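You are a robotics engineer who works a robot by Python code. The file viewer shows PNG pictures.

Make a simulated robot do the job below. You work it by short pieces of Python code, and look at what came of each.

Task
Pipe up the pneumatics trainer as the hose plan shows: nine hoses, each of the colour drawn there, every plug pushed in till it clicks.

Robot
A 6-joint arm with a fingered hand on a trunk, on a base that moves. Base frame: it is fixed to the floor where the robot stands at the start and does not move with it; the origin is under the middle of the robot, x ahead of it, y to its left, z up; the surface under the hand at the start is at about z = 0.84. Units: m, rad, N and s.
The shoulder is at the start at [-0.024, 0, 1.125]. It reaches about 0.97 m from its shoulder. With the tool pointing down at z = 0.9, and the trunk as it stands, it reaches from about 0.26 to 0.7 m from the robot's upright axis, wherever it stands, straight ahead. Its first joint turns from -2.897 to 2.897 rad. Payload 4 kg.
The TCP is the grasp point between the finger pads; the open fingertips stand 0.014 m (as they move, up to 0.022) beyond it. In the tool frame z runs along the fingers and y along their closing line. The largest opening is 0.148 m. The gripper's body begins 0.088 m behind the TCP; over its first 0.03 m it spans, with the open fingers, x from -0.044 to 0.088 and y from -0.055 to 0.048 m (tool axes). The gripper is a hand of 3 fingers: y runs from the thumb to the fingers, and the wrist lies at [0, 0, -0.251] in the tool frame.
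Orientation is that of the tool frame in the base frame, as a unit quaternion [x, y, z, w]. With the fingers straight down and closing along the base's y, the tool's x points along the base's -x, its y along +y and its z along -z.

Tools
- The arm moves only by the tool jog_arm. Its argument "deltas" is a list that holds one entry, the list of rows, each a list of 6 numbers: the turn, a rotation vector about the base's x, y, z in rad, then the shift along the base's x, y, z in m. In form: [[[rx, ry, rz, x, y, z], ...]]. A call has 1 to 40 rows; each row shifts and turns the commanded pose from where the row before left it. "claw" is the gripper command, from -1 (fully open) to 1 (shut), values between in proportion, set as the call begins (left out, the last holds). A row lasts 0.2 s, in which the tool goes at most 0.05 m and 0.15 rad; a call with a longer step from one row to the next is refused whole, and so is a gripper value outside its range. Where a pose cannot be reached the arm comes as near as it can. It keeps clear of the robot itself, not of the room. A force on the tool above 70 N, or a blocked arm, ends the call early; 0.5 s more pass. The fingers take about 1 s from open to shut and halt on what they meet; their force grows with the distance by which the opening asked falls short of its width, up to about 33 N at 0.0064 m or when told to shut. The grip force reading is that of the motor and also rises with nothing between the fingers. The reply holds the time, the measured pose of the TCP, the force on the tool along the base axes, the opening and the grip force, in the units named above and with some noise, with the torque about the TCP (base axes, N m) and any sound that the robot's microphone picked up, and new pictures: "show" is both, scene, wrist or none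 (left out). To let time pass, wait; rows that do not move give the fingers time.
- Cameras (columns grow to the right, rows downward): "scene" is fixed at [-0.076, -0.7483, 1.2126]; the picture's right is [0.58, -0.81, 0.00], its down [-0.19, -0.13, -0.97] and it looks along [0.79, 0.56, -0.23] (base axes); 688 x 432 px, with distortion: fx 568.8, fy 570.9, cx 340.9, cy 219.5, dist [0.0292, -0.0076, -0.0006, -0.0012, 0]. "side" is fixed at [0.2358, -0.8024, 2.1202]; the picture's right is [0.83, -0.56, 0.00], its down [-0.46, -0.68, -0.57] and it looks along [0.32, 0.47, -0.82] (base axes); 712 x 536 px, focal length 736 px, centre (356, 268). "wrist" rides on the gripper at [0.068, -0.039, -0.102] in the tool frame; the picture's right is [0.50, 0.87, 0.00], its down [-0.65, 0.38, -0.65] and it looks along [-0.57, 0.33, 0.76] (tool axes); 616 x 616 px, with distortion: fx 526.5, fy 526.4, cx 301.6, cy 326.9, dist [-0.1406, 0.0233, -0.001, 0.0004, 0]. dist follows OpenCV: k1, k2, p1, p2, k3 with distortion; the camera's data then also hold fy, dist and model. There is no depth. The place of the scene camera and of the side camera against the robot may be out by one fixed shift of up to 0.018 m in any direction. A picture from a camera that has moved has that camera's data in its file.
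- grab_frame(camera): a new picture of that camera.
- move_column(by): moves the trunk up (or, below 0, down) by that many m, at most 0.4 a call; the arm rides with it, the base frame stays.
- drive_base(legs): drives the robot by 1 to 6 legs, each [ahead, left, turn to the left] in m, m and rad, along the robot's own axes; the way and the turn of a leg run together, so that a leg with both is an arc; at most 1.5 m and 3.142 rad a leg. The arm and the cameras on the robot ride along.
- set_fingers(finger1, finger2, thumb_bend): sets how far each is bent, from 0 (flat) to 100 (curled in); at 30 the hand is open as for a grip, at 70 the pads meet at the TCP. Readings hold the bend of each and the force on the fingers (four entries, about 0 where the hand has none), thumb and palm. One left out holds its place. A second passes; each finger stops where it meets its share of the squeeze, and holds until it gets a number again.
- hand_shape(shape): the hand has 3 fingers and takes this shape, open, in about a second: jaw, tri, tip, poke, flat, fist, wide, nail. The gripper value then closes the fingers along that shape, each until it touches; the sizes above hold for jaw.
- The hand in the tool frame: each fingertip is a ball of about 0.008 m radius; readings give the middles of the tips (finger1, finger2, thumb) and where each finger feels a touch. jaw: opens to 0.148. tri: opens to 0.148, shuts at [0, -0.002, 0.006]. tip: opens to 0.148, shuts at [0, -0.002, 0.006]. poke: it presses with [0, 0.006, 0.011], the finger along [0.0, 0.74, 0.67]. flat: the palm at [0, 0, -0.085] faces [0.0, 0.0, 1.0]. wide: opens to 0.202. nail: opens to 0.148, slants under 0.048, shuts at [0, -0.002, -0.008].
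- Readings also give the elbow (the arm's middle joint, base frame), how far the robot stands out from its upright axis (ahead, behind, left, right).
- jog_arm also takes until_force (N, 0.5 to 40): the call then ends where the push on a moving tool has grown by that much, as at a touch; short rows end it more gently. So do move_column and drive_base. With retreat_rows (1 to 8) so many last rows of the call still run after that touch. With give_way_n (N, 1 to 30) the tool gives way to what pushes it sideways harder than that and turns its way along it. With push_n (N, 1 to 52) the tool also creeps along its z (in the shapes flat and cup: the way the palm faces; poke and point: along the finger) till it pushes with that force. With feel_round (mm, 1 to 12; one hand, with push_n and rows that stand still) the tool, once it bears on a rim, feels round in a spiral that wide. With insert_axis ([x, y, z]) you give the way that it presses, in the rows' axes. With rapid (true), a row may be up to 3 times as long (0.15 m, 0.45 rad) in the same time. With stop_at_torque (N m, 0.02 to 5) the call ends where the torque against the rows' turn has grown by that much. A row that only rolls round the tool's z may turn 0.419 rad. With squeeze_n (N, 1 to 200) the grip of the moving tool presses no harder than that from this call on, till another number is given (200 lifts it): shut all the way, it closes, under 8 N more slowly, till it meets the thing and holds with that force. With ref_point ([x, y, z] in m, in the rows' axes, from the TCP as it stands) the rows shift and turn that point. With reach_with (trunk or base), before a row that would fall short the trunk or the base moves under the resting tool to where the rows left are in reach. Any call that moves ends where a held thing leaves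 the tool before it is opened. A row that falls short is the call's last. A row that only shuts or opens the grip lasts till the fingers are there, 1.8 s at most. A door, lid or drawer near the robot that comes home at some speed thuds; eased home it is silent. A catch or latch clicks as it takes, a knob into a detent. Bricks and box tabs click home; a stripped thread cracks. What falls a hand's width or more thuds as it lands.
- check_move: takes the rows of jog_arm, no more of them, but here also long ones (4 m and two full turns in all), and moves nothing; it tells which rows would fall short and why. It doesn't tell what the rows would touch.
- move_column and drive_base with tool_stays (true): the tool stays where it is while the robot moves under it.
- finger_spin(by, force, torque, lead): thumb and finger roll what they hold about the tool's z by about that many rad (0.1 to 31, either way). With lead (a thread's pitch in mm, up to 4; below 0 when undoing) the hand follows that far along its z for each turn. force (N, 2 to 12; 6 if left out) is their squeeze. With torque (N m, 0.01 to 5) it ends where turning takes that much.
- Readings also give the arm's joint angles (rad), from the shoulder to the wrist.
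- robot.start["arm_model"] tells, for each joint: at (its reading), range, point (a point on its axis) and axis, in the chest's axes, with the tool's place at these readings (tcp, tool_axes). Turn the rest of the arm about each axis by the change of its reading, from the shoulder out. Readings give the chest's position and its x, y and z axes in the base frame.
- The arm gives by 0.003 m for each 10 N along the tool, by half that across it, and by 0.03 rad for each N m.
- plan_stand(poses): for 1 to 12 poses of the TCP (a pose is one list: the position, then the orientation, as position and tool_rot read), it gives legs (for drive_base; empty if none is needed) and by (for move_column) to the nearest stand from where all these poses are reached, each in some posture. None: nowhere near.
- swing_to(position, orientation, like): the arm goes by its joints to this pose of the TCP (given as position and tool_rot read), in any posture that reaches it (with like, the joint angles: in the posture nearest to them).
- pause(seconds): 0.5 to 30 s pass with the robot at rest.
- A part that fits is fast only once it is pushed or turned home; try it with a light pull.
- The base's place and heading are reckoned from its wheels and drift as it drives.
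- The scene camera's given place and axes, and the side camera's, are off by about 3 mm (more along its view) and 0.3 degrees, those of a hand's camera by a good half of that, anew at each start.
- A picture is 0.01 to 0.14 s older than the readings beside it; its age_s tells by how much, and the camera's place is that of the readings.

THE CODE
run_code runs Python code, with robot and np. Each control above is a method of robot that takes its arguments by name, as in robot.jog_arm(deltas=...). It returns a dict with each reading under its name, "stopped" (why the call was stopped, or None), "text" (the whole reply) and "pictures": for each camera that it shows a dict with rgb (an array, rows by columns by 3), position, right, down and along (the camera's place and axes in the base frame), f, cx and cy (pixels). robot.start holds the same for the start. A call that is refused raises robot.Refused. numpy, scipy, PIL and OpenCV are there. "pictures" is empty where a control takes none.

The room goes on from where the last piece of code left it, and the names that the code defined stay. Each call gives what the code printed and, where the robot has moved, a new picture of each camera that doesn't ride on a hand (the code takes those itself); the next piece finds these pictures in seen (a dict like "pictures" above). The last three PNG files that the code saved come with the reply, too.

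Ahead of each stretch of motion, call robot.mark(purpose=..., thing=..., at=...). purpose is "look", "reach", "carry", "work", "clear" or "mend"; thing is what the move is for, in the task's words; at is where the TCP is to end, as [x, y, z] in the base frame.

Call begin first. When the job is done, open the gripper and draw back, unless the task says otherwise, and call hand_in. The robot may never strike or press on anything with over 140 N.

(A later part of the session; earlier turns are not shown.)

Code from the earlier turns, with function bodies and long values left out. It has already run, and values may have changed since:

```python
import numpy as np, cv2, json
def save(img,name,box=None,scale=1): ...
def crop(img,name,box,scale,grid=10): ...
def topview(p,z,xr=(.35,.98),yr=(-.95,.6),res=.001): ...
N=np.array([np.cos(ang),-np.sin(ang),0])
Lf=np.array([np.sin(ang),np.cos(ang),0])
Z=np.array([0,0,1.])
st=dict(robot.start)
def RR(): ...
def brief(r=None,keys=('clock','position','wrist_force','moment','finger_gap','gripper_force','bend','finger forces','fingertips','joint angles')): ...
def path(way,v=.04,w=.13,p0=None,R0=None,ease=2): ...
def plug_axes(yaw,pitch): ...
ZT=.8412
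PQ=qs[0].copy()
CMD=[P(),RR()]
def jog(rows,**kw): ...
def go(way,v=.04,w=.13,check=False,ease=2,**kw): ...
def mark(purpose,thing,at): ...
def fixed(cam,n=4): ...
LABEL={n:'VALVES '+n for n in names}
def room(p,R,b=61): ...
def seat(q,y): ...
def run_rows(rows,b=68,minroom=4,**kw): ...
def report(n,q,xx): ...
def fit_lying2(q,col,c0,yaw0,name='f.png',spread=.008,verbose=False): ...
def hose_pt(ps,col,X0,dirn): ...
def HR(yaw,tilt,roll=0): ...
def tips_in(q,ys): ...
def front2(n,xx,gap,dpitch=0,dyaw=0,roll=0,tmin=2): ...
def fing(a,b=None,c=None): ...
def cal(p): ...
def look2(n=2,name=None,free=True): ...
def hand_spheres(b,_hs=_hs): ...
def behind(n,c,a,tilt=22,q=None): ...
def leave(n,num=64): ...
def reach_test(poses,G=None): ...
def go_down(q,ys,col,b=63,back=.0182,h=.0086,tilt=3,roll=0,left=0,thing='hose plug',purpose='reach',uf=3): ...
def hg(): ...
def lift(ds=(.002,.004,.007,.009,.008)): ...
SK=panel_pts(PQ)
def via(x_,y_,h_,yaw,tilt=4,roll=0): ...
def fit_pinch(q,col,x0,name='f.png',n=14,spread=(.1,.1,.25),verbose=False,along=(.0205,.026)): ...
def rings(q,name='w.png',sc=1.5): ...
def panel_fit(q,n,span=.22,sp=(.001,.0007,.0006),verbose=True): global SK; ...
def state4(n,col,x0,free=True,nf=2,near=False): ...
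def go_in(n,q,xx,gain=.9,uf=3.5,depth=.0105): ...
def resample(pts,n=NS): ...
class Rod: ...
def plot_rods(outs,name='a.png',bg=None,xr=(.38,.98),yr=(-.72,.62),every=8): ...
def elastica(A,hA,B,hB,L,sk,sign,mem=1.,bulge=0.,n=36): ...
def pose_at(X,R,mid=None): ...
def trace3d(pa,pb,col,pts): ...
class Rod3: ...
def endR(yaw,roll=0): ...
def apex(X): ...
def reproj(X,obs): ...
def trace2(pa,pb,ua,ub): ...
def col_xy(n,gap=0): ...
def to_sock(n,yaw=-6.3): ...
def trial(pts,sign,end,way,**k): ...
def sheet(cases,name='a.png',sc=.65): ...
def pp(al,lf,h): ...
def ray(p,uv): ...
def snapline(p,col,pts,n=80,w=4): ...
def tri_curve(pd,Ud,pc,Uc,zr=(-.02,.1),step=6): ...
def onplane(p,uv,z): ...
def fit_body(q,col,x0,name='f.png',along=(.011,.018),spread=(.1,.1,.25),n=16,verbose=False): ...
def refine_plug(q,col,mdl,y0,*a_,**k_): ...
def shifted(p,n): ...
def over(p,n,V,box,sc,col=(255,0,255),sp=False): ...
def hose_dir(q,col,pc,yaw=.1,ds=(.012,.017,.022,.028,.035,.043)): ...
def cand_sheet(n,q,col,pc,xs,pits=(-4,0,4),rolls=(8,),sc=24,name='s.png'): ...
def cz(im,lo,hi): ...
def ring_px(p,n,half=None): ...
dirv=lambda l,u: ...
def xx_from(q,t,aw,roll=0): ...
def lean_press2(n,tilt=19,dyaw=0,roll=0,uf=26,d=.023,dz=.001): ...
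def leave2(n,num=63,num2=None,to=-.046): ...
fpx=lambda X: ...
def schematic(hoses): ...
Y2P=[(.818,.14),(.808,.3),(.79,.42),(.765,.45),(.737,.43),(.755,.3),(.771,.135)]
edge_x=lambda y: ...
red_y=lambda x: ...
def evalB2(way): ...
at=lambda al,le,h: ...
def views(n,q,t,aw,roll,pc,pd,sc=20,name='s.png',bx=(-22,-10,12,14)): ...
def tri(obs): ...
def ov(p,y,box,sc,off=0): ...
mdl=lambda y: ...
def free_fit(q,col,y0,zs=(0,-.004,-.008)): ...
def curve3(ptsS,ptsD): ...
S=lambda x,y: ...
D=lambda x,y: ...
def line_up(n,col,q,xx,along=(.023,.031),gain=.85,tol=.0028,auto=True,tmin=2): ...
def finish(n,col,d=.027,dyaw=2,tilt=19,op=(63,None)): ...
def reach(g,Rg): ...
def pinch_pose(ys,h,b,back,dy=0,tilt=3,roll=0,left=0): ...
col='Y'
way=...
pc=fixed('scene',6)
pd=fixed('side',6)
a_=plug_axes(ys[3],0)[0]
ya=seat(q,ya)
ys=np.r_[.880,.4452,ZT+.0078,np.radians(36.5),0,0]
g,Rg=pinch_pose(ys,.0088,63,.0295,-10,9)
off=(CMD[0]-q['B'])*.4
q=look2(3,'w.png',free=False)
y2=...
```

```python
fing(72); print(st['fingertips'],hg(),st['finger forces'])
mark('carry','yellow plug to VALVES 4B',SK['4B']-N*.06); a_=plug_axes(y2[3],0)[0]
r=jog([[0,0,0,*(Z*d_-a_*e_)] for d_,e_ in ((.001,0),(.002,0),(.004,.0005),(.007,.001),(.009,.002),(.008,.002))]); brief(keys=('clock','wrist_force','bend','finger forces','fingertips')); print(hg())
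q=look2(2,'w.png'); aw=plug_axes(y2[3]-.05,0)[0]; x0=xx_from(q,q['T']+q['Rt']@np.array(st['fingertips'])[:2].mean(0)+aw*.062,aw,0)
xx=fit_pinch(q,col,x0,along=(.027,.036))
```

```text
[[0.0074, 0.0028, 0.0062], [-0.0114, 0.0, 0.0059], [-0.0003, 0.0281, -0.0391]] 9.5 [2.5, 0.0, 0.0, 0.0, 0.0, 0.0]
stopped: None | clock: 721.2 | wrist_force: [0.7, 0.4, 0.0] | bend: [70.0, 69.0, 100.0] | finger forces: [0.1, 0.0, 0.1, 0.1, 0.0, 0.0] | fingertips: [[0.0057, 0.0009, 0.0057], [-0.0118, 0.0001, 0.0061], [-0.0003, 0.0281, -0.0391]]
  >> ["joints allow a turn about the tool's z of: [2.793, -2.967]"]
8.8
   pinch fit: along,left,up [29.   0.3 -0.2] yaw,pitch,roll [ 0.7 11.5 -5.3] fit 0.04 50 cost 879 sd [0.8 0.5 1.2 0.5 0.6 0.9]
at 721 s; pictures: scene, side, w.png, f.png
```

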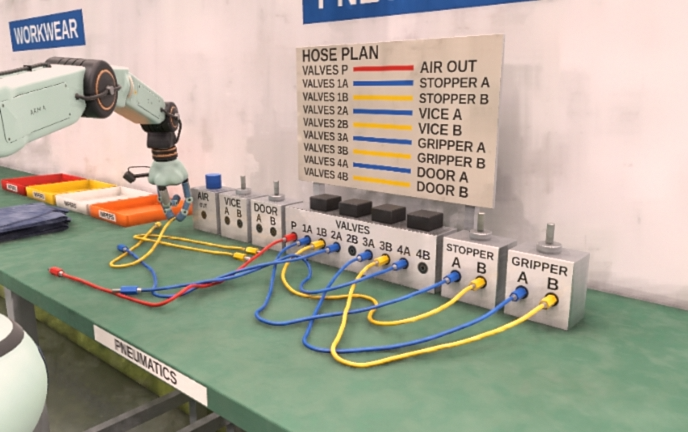

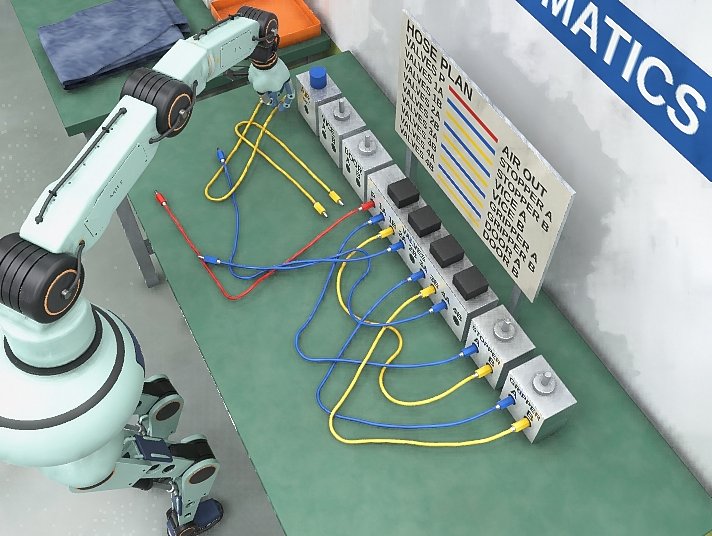

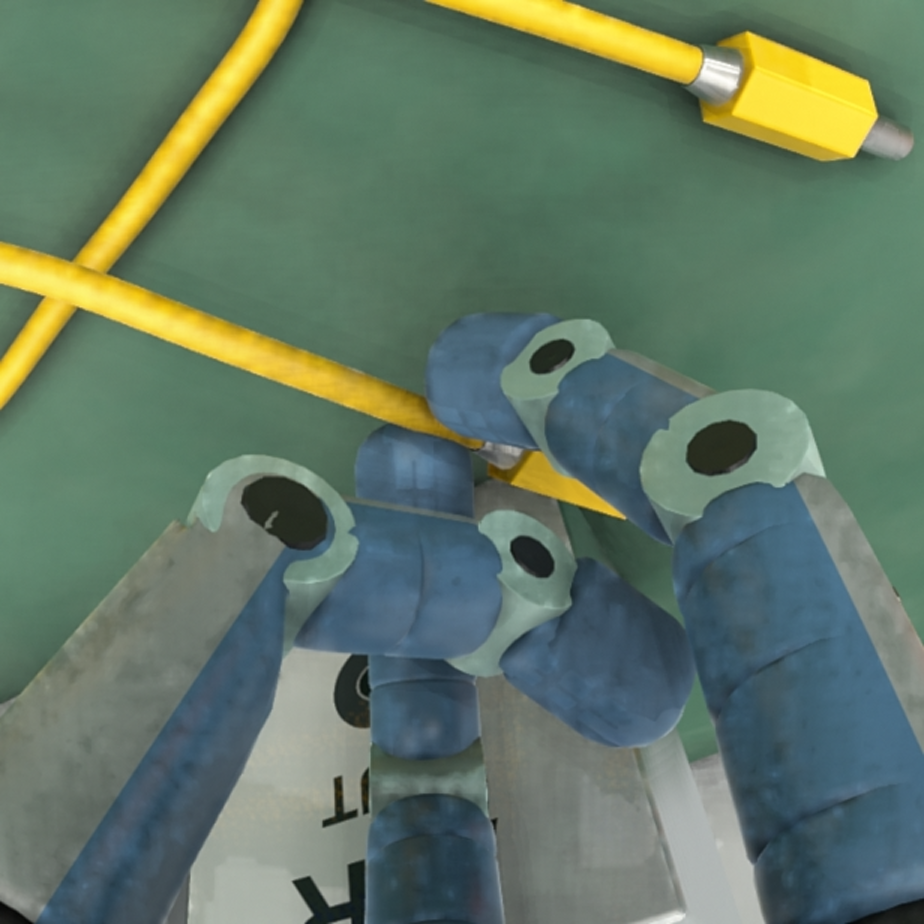

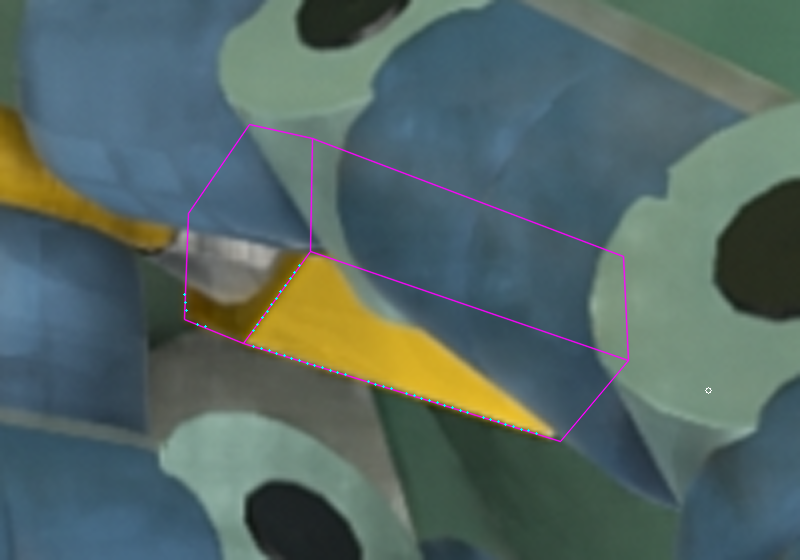

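```python
Y1P=[[0.829,0.482],[0.74,0.403],[0.657,0.35],[0.595,0.315],[0.582,0.283],[0.612,0.258],[0.74,0.345],[0.853,0.421]]
w1=[(.82,.33,15),(.80,.15,-10),(.77,-.03,-25),(.74,-.125,-20)]+to_sock('2B')
w2=[(.80,.33,15),(.77,.15,-20),(.75,-.03,-40),(.745,-.115,-20)]+to_sock('2B')
w3=[(.80,.33,15),(.76,.15,-20),(.72,-.05,-35),(.68,-.15,-15)]+to_sock('2B')
w4=[(.82,.33,15),(.80,.15,-10),(.78,-.03,-15),(.765,-.12,-8),(*col_xy('2B',0),-6.3)]
rods=sheet([(Y1P,1,'B',w) for w in (w1,w2,w3,w4)])
```

```text
free end [0.777 0.39 ] 69 least x 0.777
end curvature: max 19.0 last 14.0
   free end [0.767 0.386] 69 least x 0.767
end curvature: max 19.0 last 14.0
   free end [0.758 0.372] 66 least x 0.758
end curvature: max 18.0 last 13.0
   free end [0.778 0.394] 70 least x 0.778
end curvature: max 17.0 last 15.0
at 721 s; pictures: a.png
```

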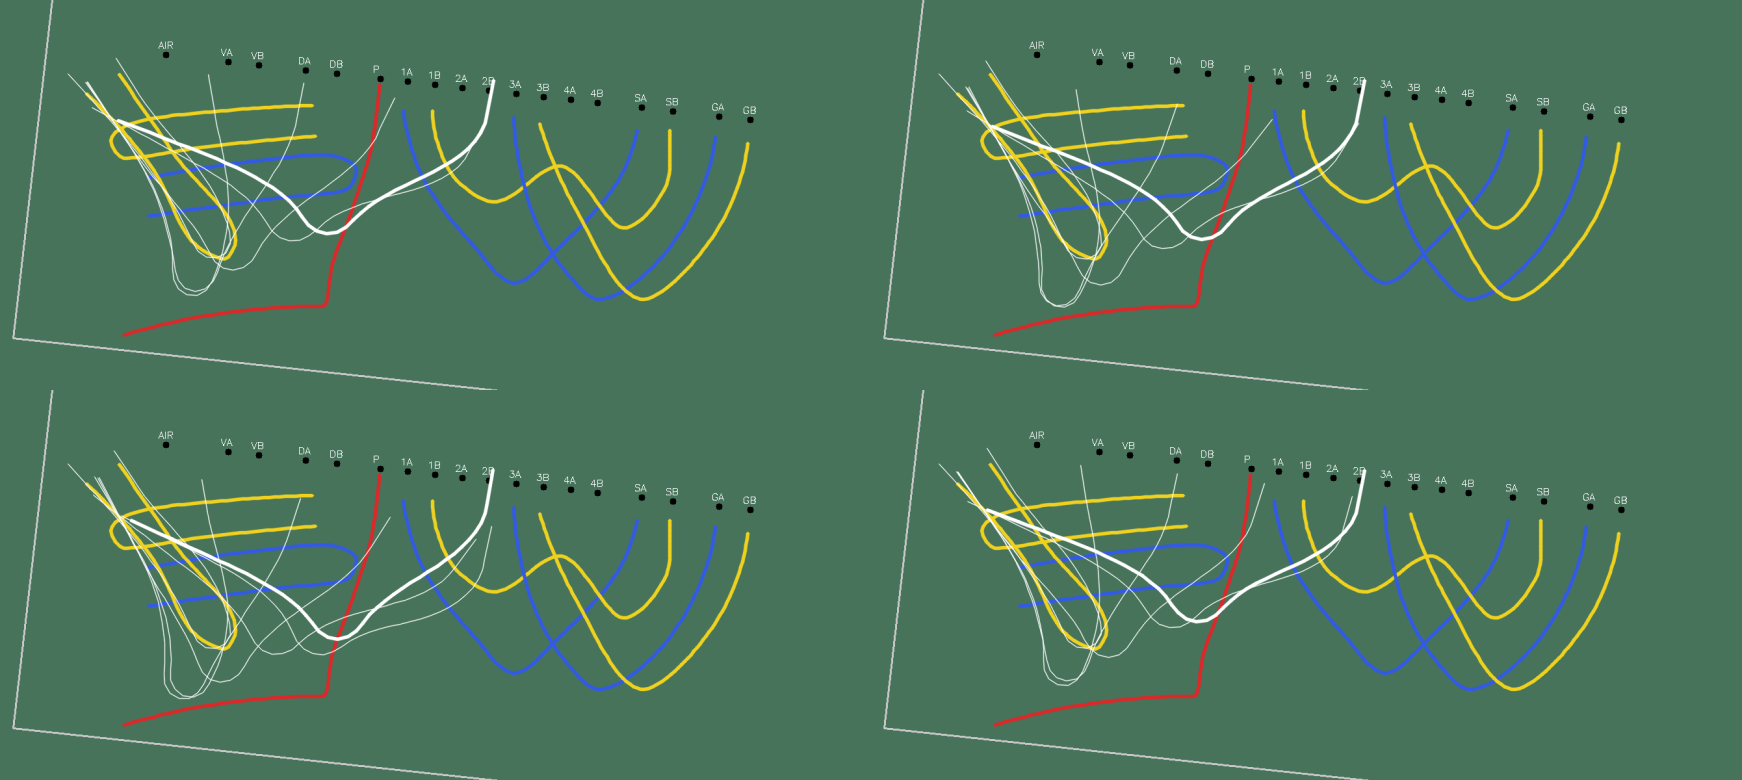

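```python
wa=[(.74,.0,-85),(.69,-.2,-60),(.68,-.29,-20)]+to_sock('4B')
wb=[(.66,.13,-120),(.55,.0,-110),(.58,-.2,-70),(.66,-.29,-20)]+to_sock('4B')
wc=[(.77,.13,-60),(.74,.14,-20)]+to_sock('DB')
wd=[(.78,.17,-60),(.75,.22,-20)]+to_sock('VB')
we=[(.74,.0,-80),(.70,-.11,-30)]+to_sock('2B')
wf=[(.64,.15,-120),(.56,.02,-100),(.62,-.11,-40)]+to_sock('2B')
rods=sheet([(Y2P,1,'B',wa),(Y2P,1,'B',wb),(Y2P,1,'A',wc),(Y2P,1,'A',wd),(Y2P,1,'B',we),(Y2P,1,'B',wf)])
```

```text
free end [0.916 0.081] 20 least x 0.817
end curvature: max 18.0 last 14.0
   free end [0.838 0.125] 35 least x 0.817
end curvature: max 15.0 last 12.0
   free end [0.798 0.109] -56 least x 0.786
end curvature: max 22.0 last -16.0
   free end [0.781 0.176] -80 least x 0.781
end curvature: max 11.0 last -9.0
   free end [0.914 0.078] -22 least x 0.817
end curvature: max 16.0 last 11.0
   free end [0.859 0.135] -3 least x 0.817
end curvature: max 13.0 last 9.0
at 721 s; pictures: a.png
```

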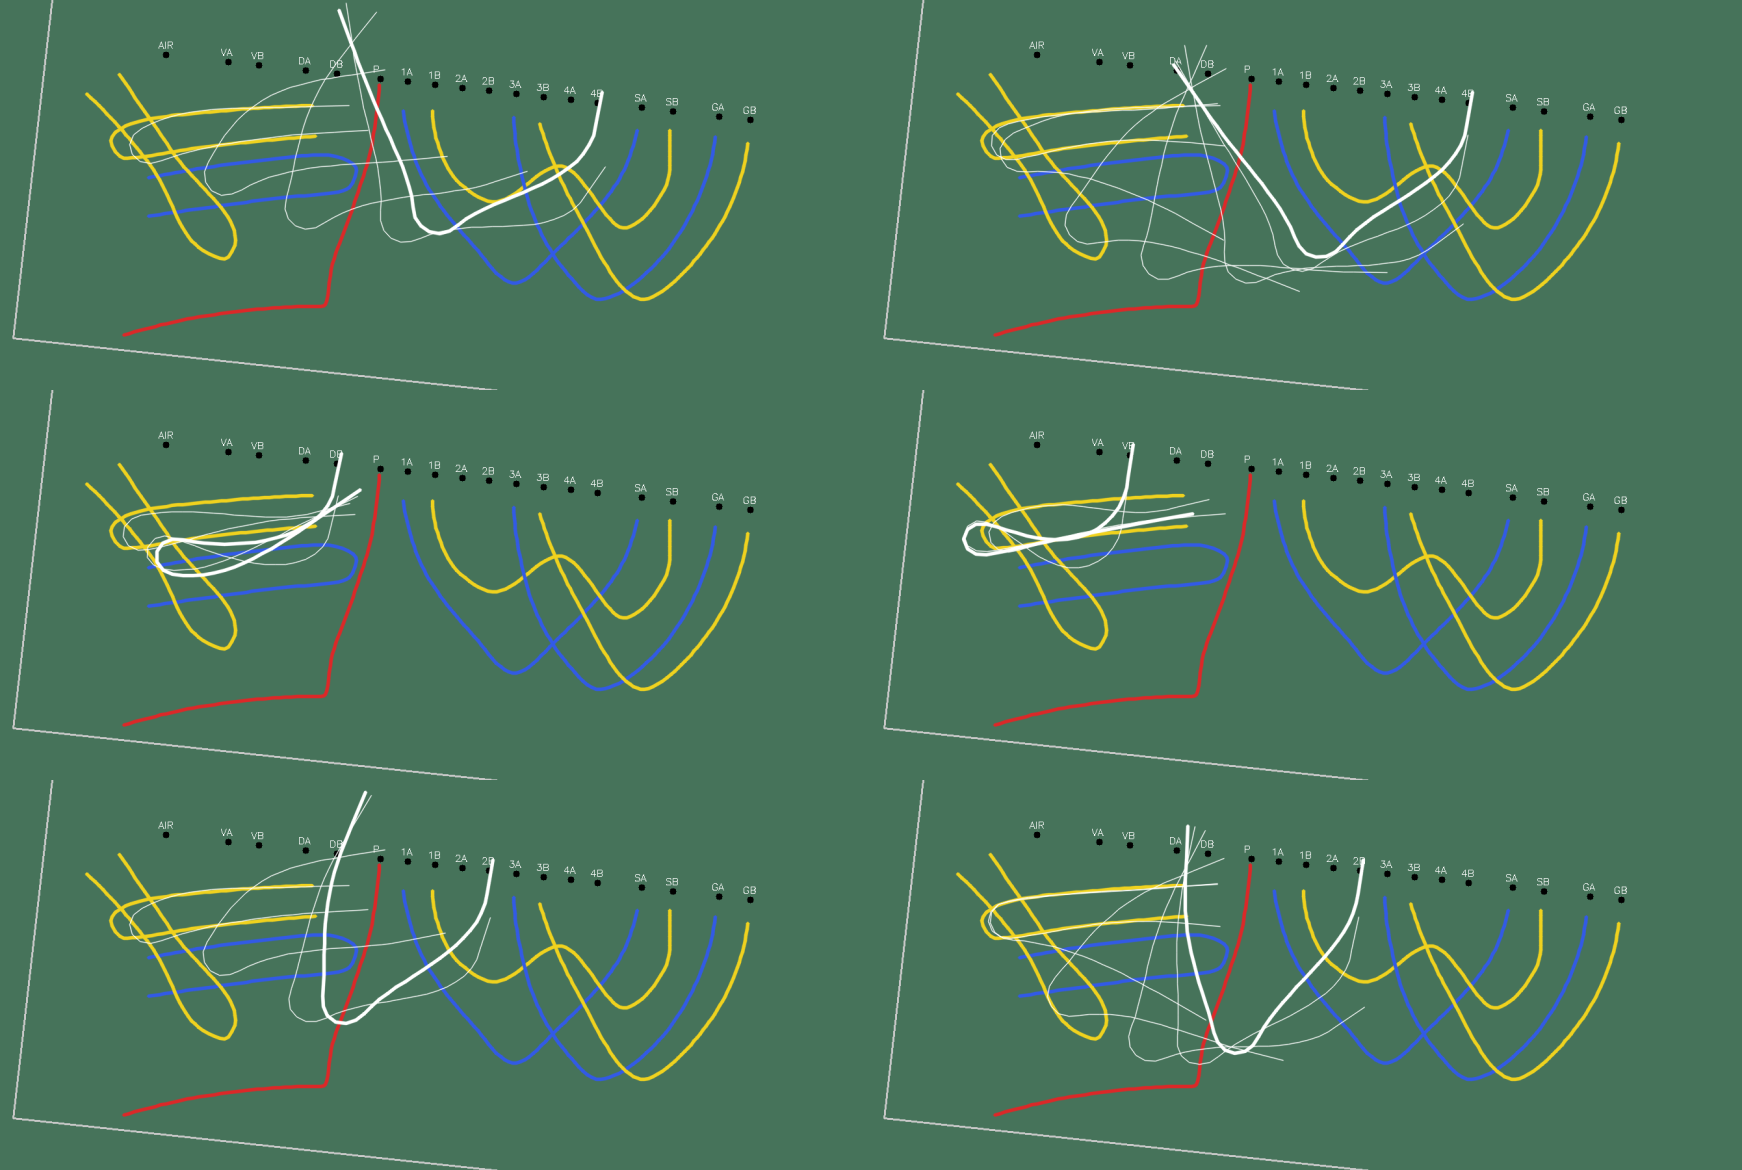

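```python
n=CUR='2B'; pe,Re=front2(n,xx,.018); mark('carry','yellow plug to '+LABEL[n],pe)
way=[via(.835,.40,.06,25,9),via(.80,.32,.085,12,9),via(.765,.15,.10,-18,9),via(.725,-.04,.10,-33,9),via(.685,-.145,.085,-15,9),via(.73,-.128,.06,-2,10),(pe,Re)]
r=run_rows(path(way,.026,.10,p0=CMD[0],R0=CMD[1]),b=69)
q=look2(2,'w.png'); panel_fit(q,n); x1=fit_pinch(q,col,xx,along=(.023,.031))
if x1 is not None: report(n,q,x1)
```

```text
30 rows, least room 22.5 every row is in reach
stopped: None | clock: 727.7 | wrist_force: [-0.1, 0.9, 0.7] | bend: [71.0, 68.0, 100.0] | finger forces: [0.0, 0.0, 0.1, 0.1, 0.0, 0.0] | fingertips: [[0.0057, 0.0009, 0.0057], [-0.0118, 0.0001, 0.0061], [-0.0003, 0.0281, -0.0391]] | joint angles: [0.319, 0.644, 0.0, 1.637, 0.152, 0.546, -0.312]
  >> ["joints allow a turn about the tool's z of: [3.316, -2.618]"]
   ring arcs {'2A': 25, '3A': 12, '3B': 17} shift [-1.6  1.5 -0.2]
   pinch fit: along,left,up [30.1 -0.8 -1.2] yaw,pitch,roll [ 9.5 12.4 17.1] fit 0.07 95 cost 766 sd [0.6 0.5 0.9 0.3 0.4 0.4]
tip rel 2B [-18.9 -11.1  -2.3] meets face at [-14.2  -2.7] dir left,up deg [-9.5 -1.3] room 52.5
   grip along,below 30.1 1.5
at 728 s; pictures: scene, side, w.png, f.png
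```

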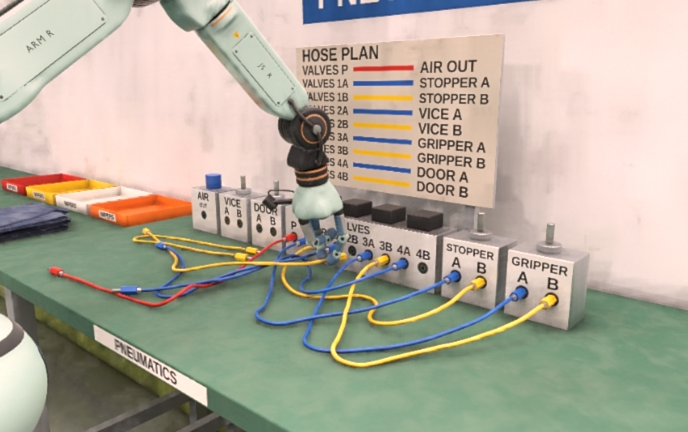

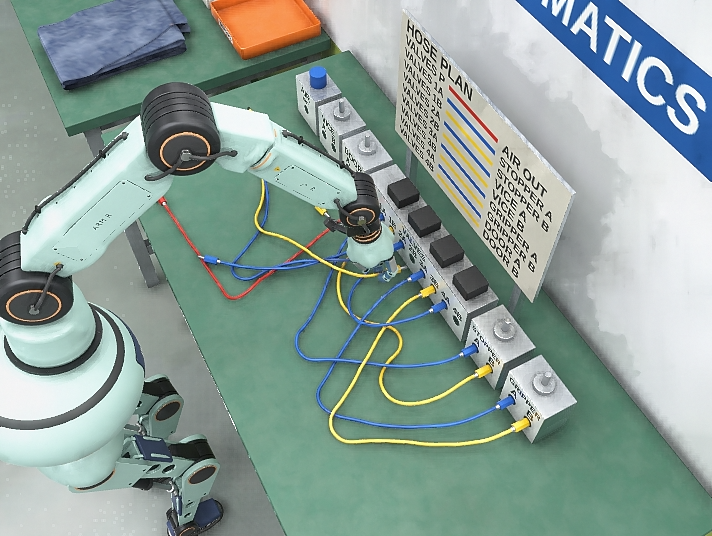

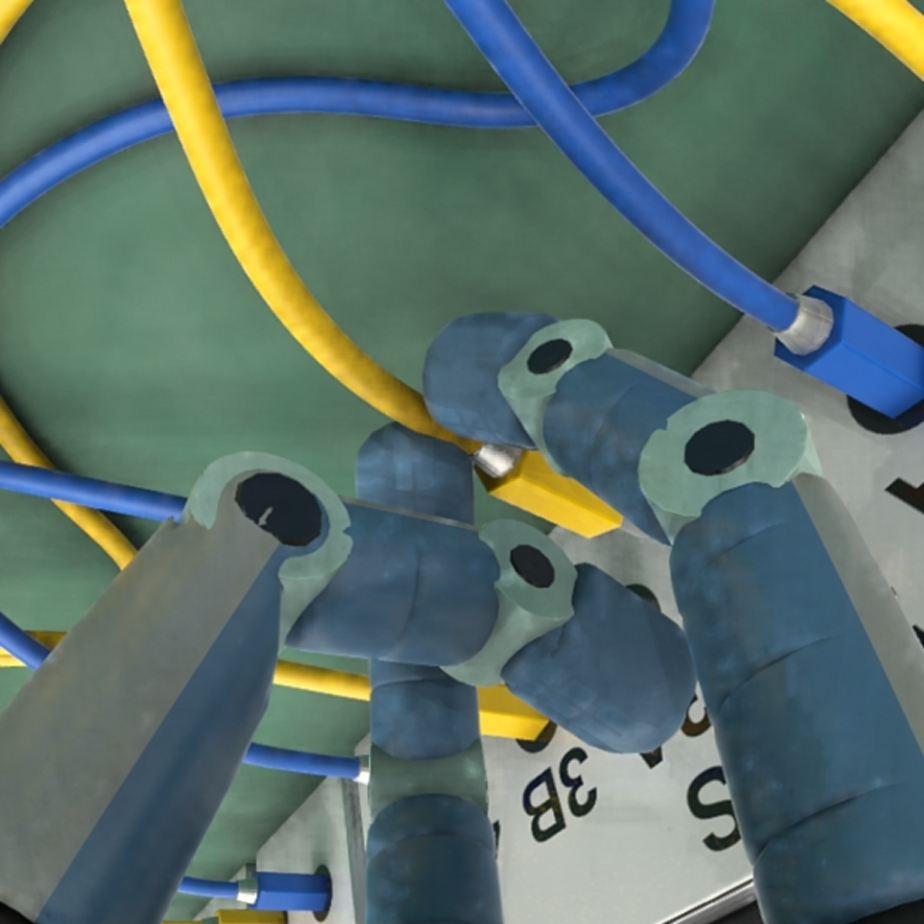

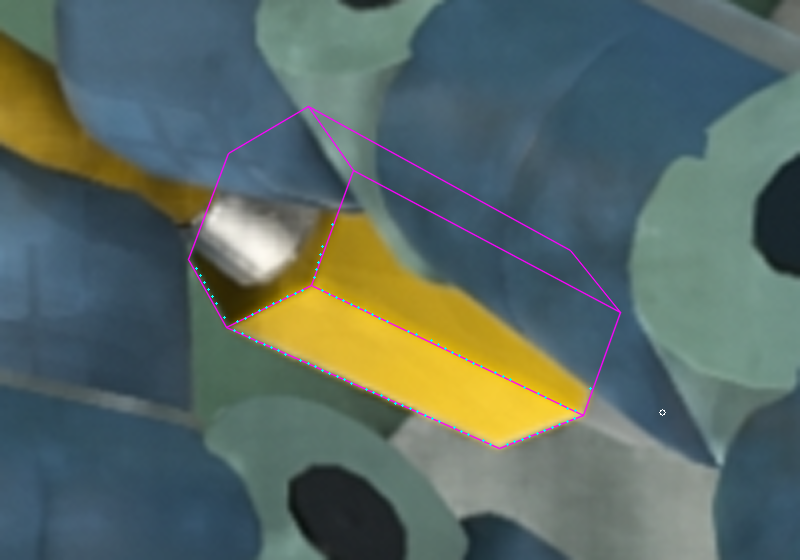

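```python
q,xx,dep=line_up(n,col,q,x1,along=(.026,.033))
```

```text
room (np.float64(40.4), 24)
   ring arcs {'2A': 32, '2B': 21, '4A': 37, '4B': 3} shift [-1.9  1.4  0.3]
   pinch fit: along,left,up [29.3 -0.3 -0.6] yaw,pitch,roll [10.8 12.6 20.3] fit 0.05 84 cost 728 sd [0.6 0.5 0.8 0.3 0.4 0.4]
tip rel 2B [-5.2 -1.1 -0.4] meets face at [-1.3 -0.4] dir left,up deg [-2.6 -0.5] room 40.5
   grip along,below 29.3 0.7
stopped: stopped in row 8: the force on the tool changed by as much as was asked; the commanded pose now lies on the row's line, as far along as the tool got | clock: 731.4 | wrist_force: [-2.5, 0.5, 0.1] | bend: [71.0, 69.0, 100.0] | finger forces: [0.0, 0.0, 0.0, 0.0, 0.0, 0.0] | fingertips: [[0.0066, -0.0011, 0.0058], [-0.0108, -0.0026, 0.0061], [-0.0007, 0.0286, -0.0395]]
  >> ["joints allow a turn about the tool's z of: [3.491, -2.443]", "stopped in row 8: the force on the tool changed by as much as was asked; the commanded pose now lies on the row's line, as far along as the tool got"]
   tips rel [-55.    0.8   1.3] thumb [-35.4   5.4  52.2] F(N,L,Z) [-2.5  0.2  0.1]
   depth by travel 4.6
   pinch fit: along,left,up [29.  -0.8  0.4] yaw,pitch,roll [10.6 11.9 20. ] fit 0.08 83 cost 884 sd [0.5 0.5 0.7 0.3 0.4 0.4]
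tip rel 2B [ 3.7 -1.6  1.2] meets face at [-1.5  1.2] dir left,up deg [-2.4  0.1] room 29.0
   grip along,below 29.0 0.9
at 731 s; pictures: scene, side, w.png, f.png
```

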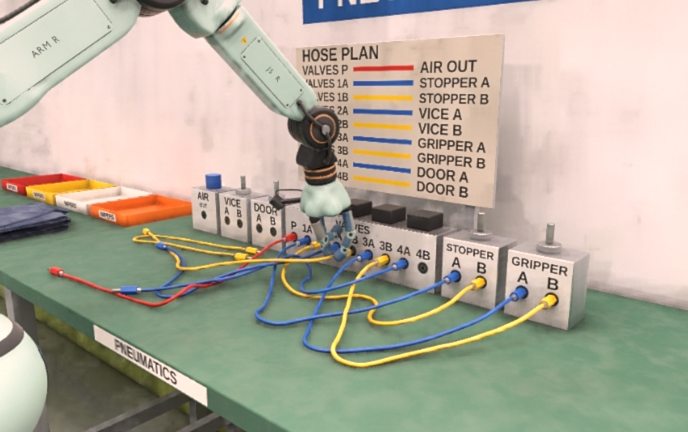

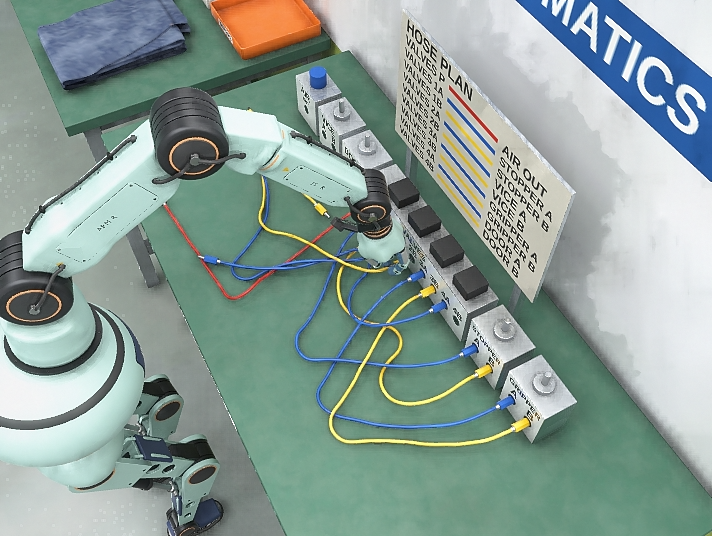

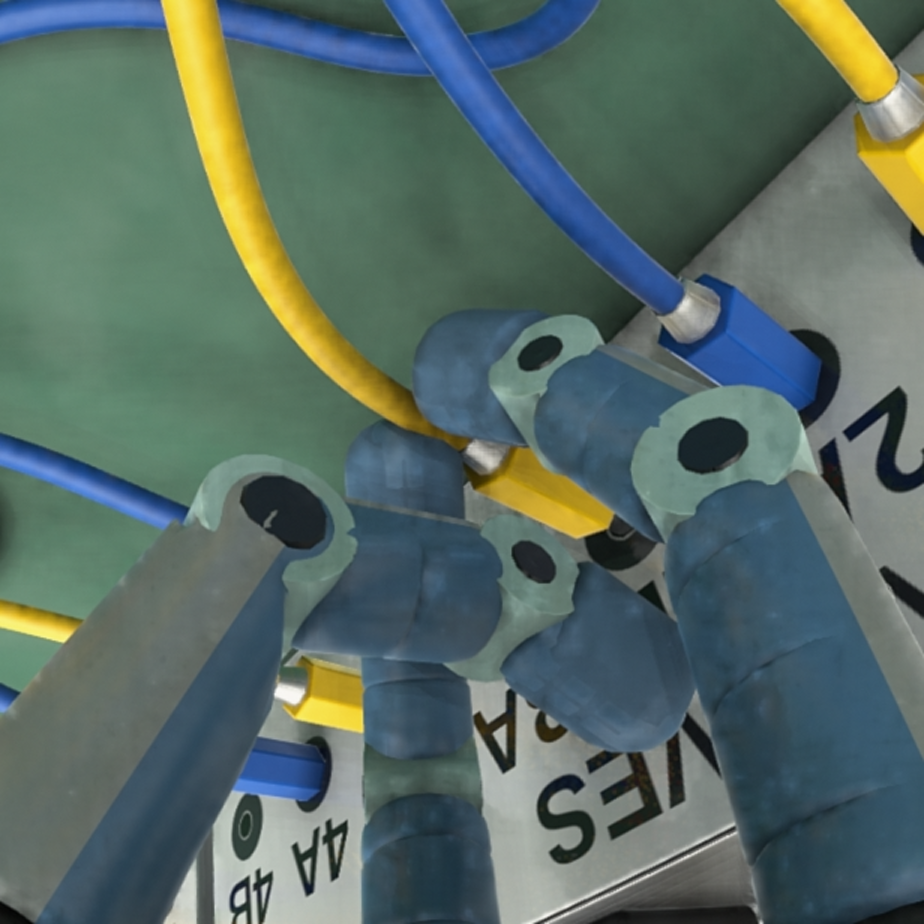

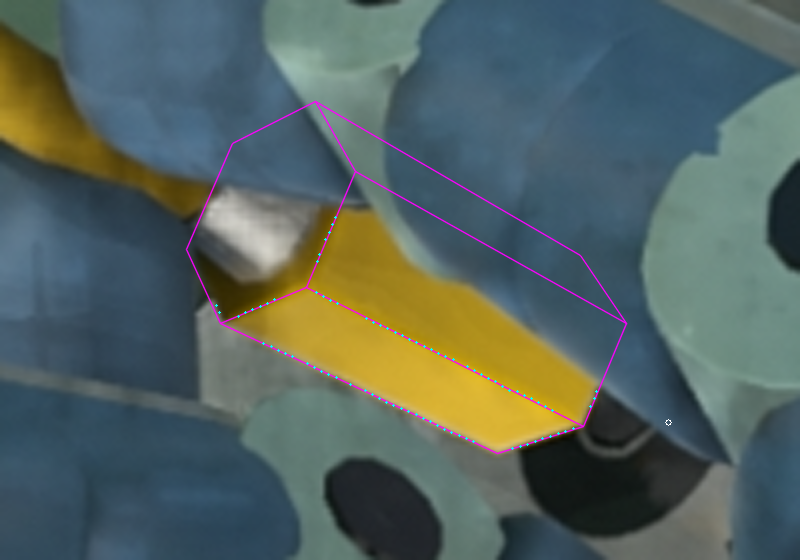

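```python
ok,q=finish(n,col,d=.029,dyaw=3)
pc=fixed('scene',8); pd=fixed('side',6)
save(cv2.resize(pc['rgb'][205:320,40:340],None,fx=4.8,fy=4.8,interpolation=cv2.INTER_CUBIC),'s.png')
```

```text
room at end (np.float64(17.5), 24)
stopped: None | clock: 734.3 | wrist_force: [-14.6, 1.3, 0.5] | bend: [73.0, 71.0, 100.0] | finger forces: [0.1, 0.0, 0.1, 0.1, 0.1, 0.0] | fingertips: [[0.0045, -0.008, 0.003], [-0.0129, -0.009, 0.0022], [-0.0007, 0.0286, -0.0395]]
  >> ["joints allow a turn about the tool's z of: [3.491, -2.443]", 'heard: snap']
   tips rel [-39.8  -2.6   1.5] thumb [-18.4   1.8  53.4] F(N,L,Z) [-14.7  -0.3   0.5]
snap True
   tips rel [-40.    3.5   3.7] thumb [-36.5   3.   51.3] F(N,L,Z) [ 0.  -0.1 -0.5]
[[0.0186, 0.0095, 0.0058], [-0.0178, 0.0105, 0.0062], [-0.0001, 0.0289, -0.0379]]
2B ring pts 56 shift [-1.9 -0.6] DEPTH 14.34 [-0.2  0.6 18.3] [1.39 1.5 ] fit 0.1 143
at 737 s; pictures: scene, side, w.png, f.png, s.png
```

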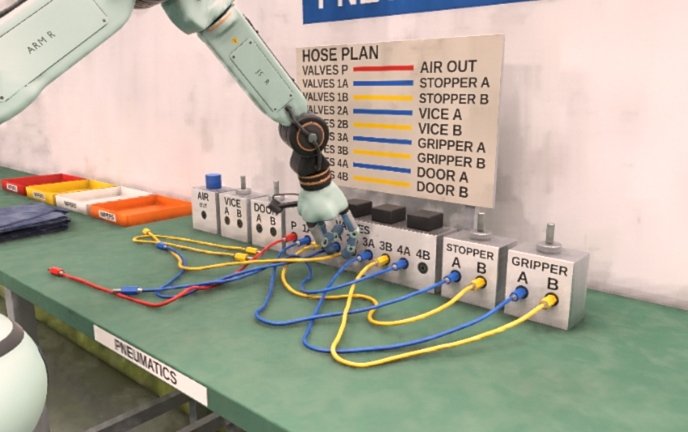

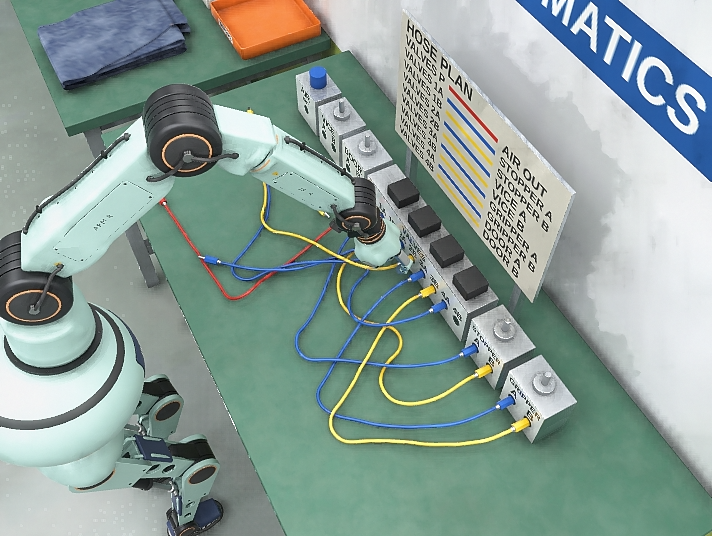

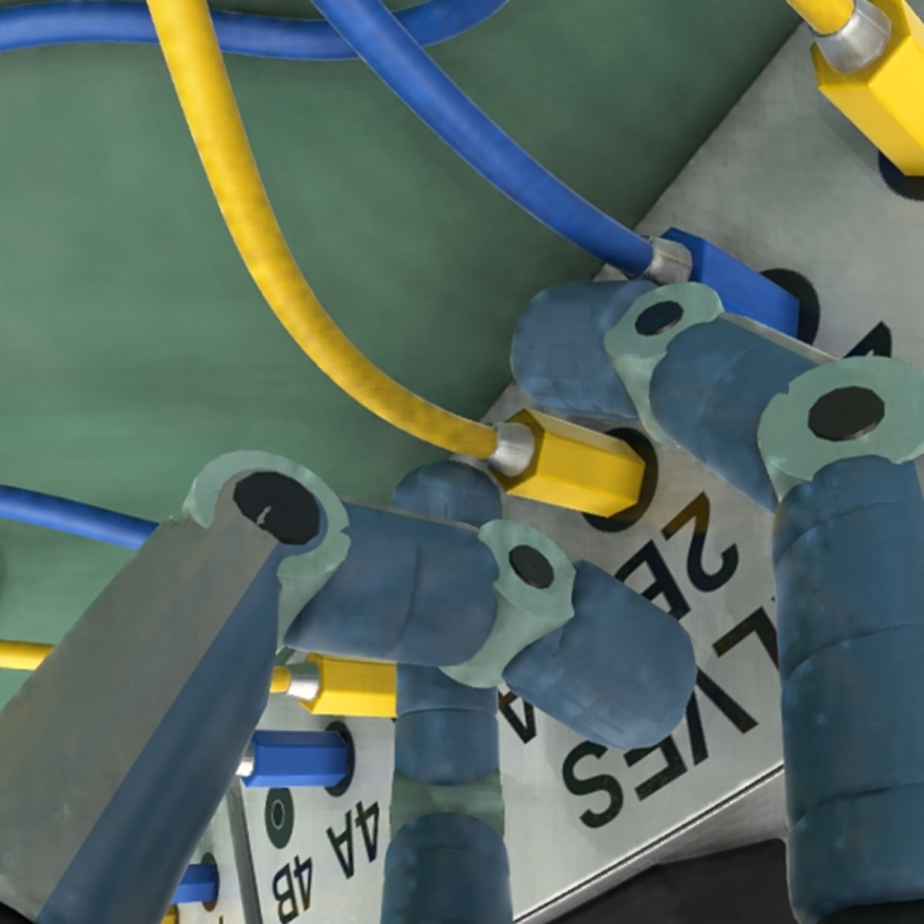

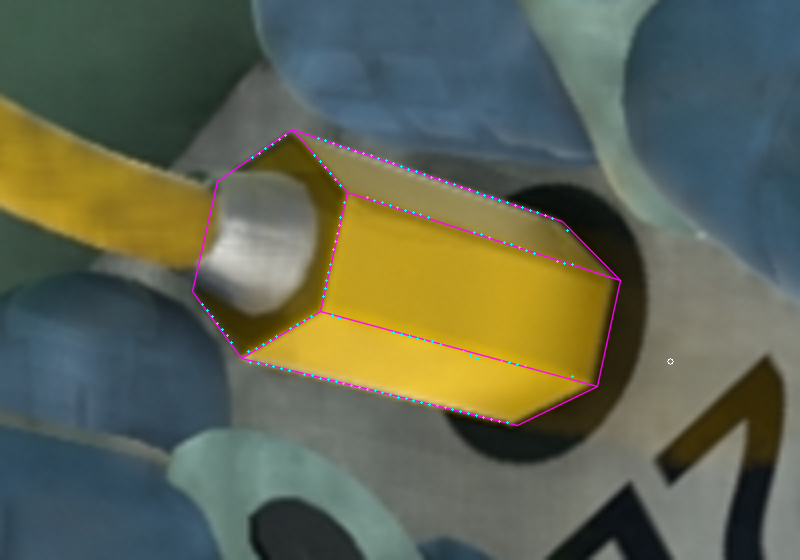

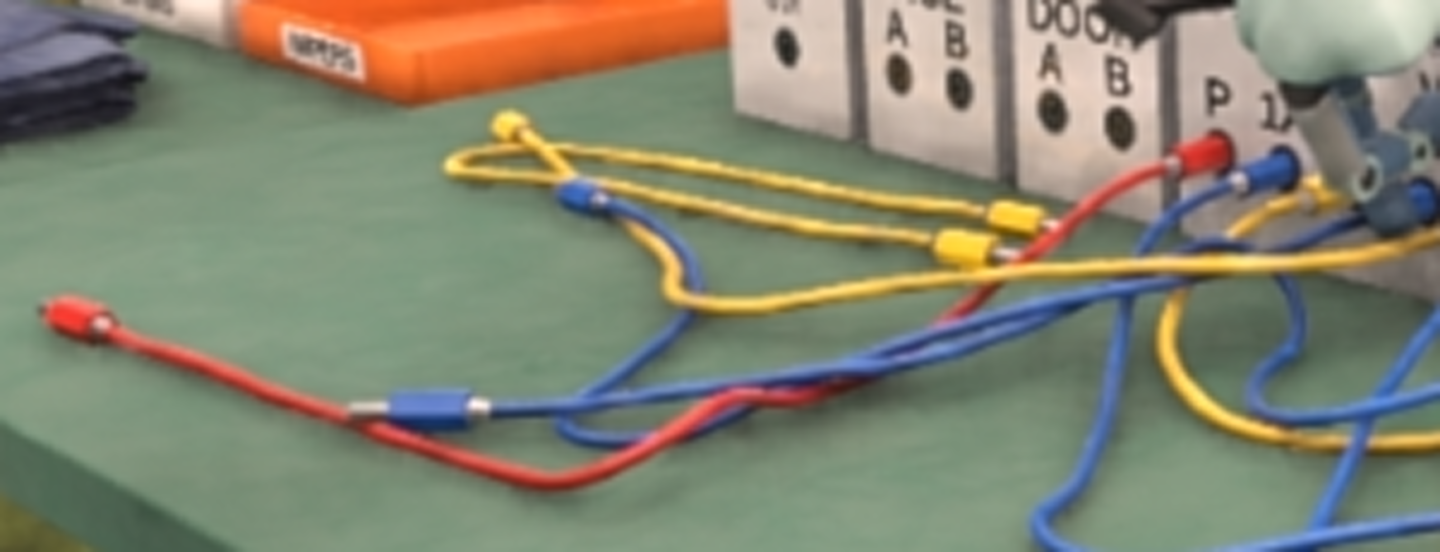

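```python
for nm,uv,h in (('Y1a c',(510,125),.009),('Y1a collar',(523,135),.010),('Y1a hose',(568,175),.004),('B1b',(578,195),.009),('B1b collar',(600,200),.01),('apex',(450,167),.004)):
    px=np.array([40+uv[0]/4.8-.5,205+uv[1]/4.8-.5]); print(nm,onplane(pc,px,ZT+h).round(3))
save(np.vstack([crop(pc['rgb'],None,(125,220,195,262),16,0),crop(pd['rgb'],None,(215,95,285,125),16,0)]),'s.png')
print(onplane(pd,np.array([249.5,110.5]),ZT+.009))
```

```text
Y1a c [0.792 0.462 0.85 ]
Y1a collar [0.78  0.435 0.851]
Y1a hose [0.757 0.37  0.845]
B1b [0.726 0.32  0.85 ]
B1b collar [0.724 0.302 0.851]
apex [0.734 0.431 0.845]
[0.7965 0.4695 0.8502]
at 737 s; pictures: s.png
```

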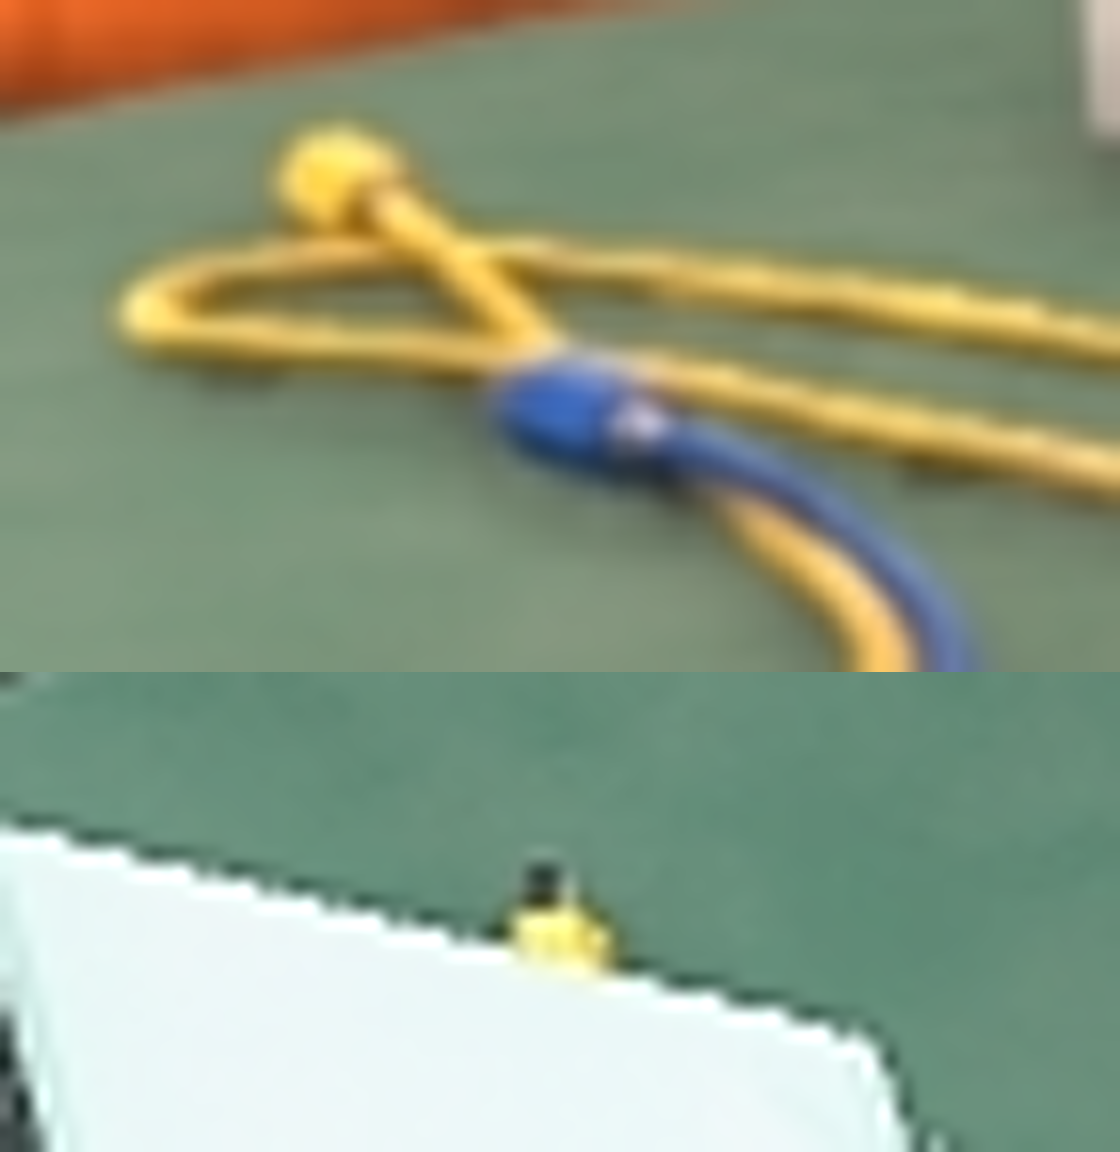

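```python
col='Y'; ys=np.r_[.791,.458,ZT+.008,np.radians(68),0,0]
g,Rg=pinch_pose(ys,.038,63,.014,0,5); mark('reach','yellow hose plug',g); print(reach(*pinch_pose(ys,.0086,63,.019,0,3)))
way=[(CMD[0]-N*.012+Z*.028,CMD[1]),(np.array([.75,-.05,.965]),HR(5,14)),(np.array([.745,.24,.955]),HR(45,7)),(g+Z*.022-np.array([.012,.035,0]),HR(65,5)),(g,Rg)]
r=run_rows(path(way,.045,.13,p0=CMD[0],R0=CMD[1]),b=63)
q=look2(3,'w.png'); y=fit_lying2(q,col,ys[:3],ys[3]); 
pc=fixed('scene',6); pd=fixed('side',6); save(topview(pd,ZT+.006,xr=(.42,.95),yr=(-.35,.6),res=.0007),'t.png')
```

```text
every row is in reach
16 rows, least room 31.7 every row is in reach
stopped: None | clock: 740.5 | wrist_force: [0.0, -0.7, -0.5] | bend: [63.0, 63.0, 100.0] | finger forces: [0.0, 0.1, 0.0, 0.0, 0.0, 0.0] | fingertips: [[0.0186, 0.0095, 0.0058], [-0.0178, 0.0105, 0.0062], [-0.0001, 0.0289, -0.0379]] | joint angles: [-0.557, 1.049, 0.0, 0.826, -0.017, 1.082, -0.621]
  >> ["joints allow a turn about the tool's z of: [3.491, -2.269]"]
plug [0.788  0.4607 0.8509] height 9.7 yaw,pitch,roll [58.4 -3.9  3.2] fit 0.1 14 cost 4097
at 740 s; pictures: scene, side, w.png, f.png, t.png
```

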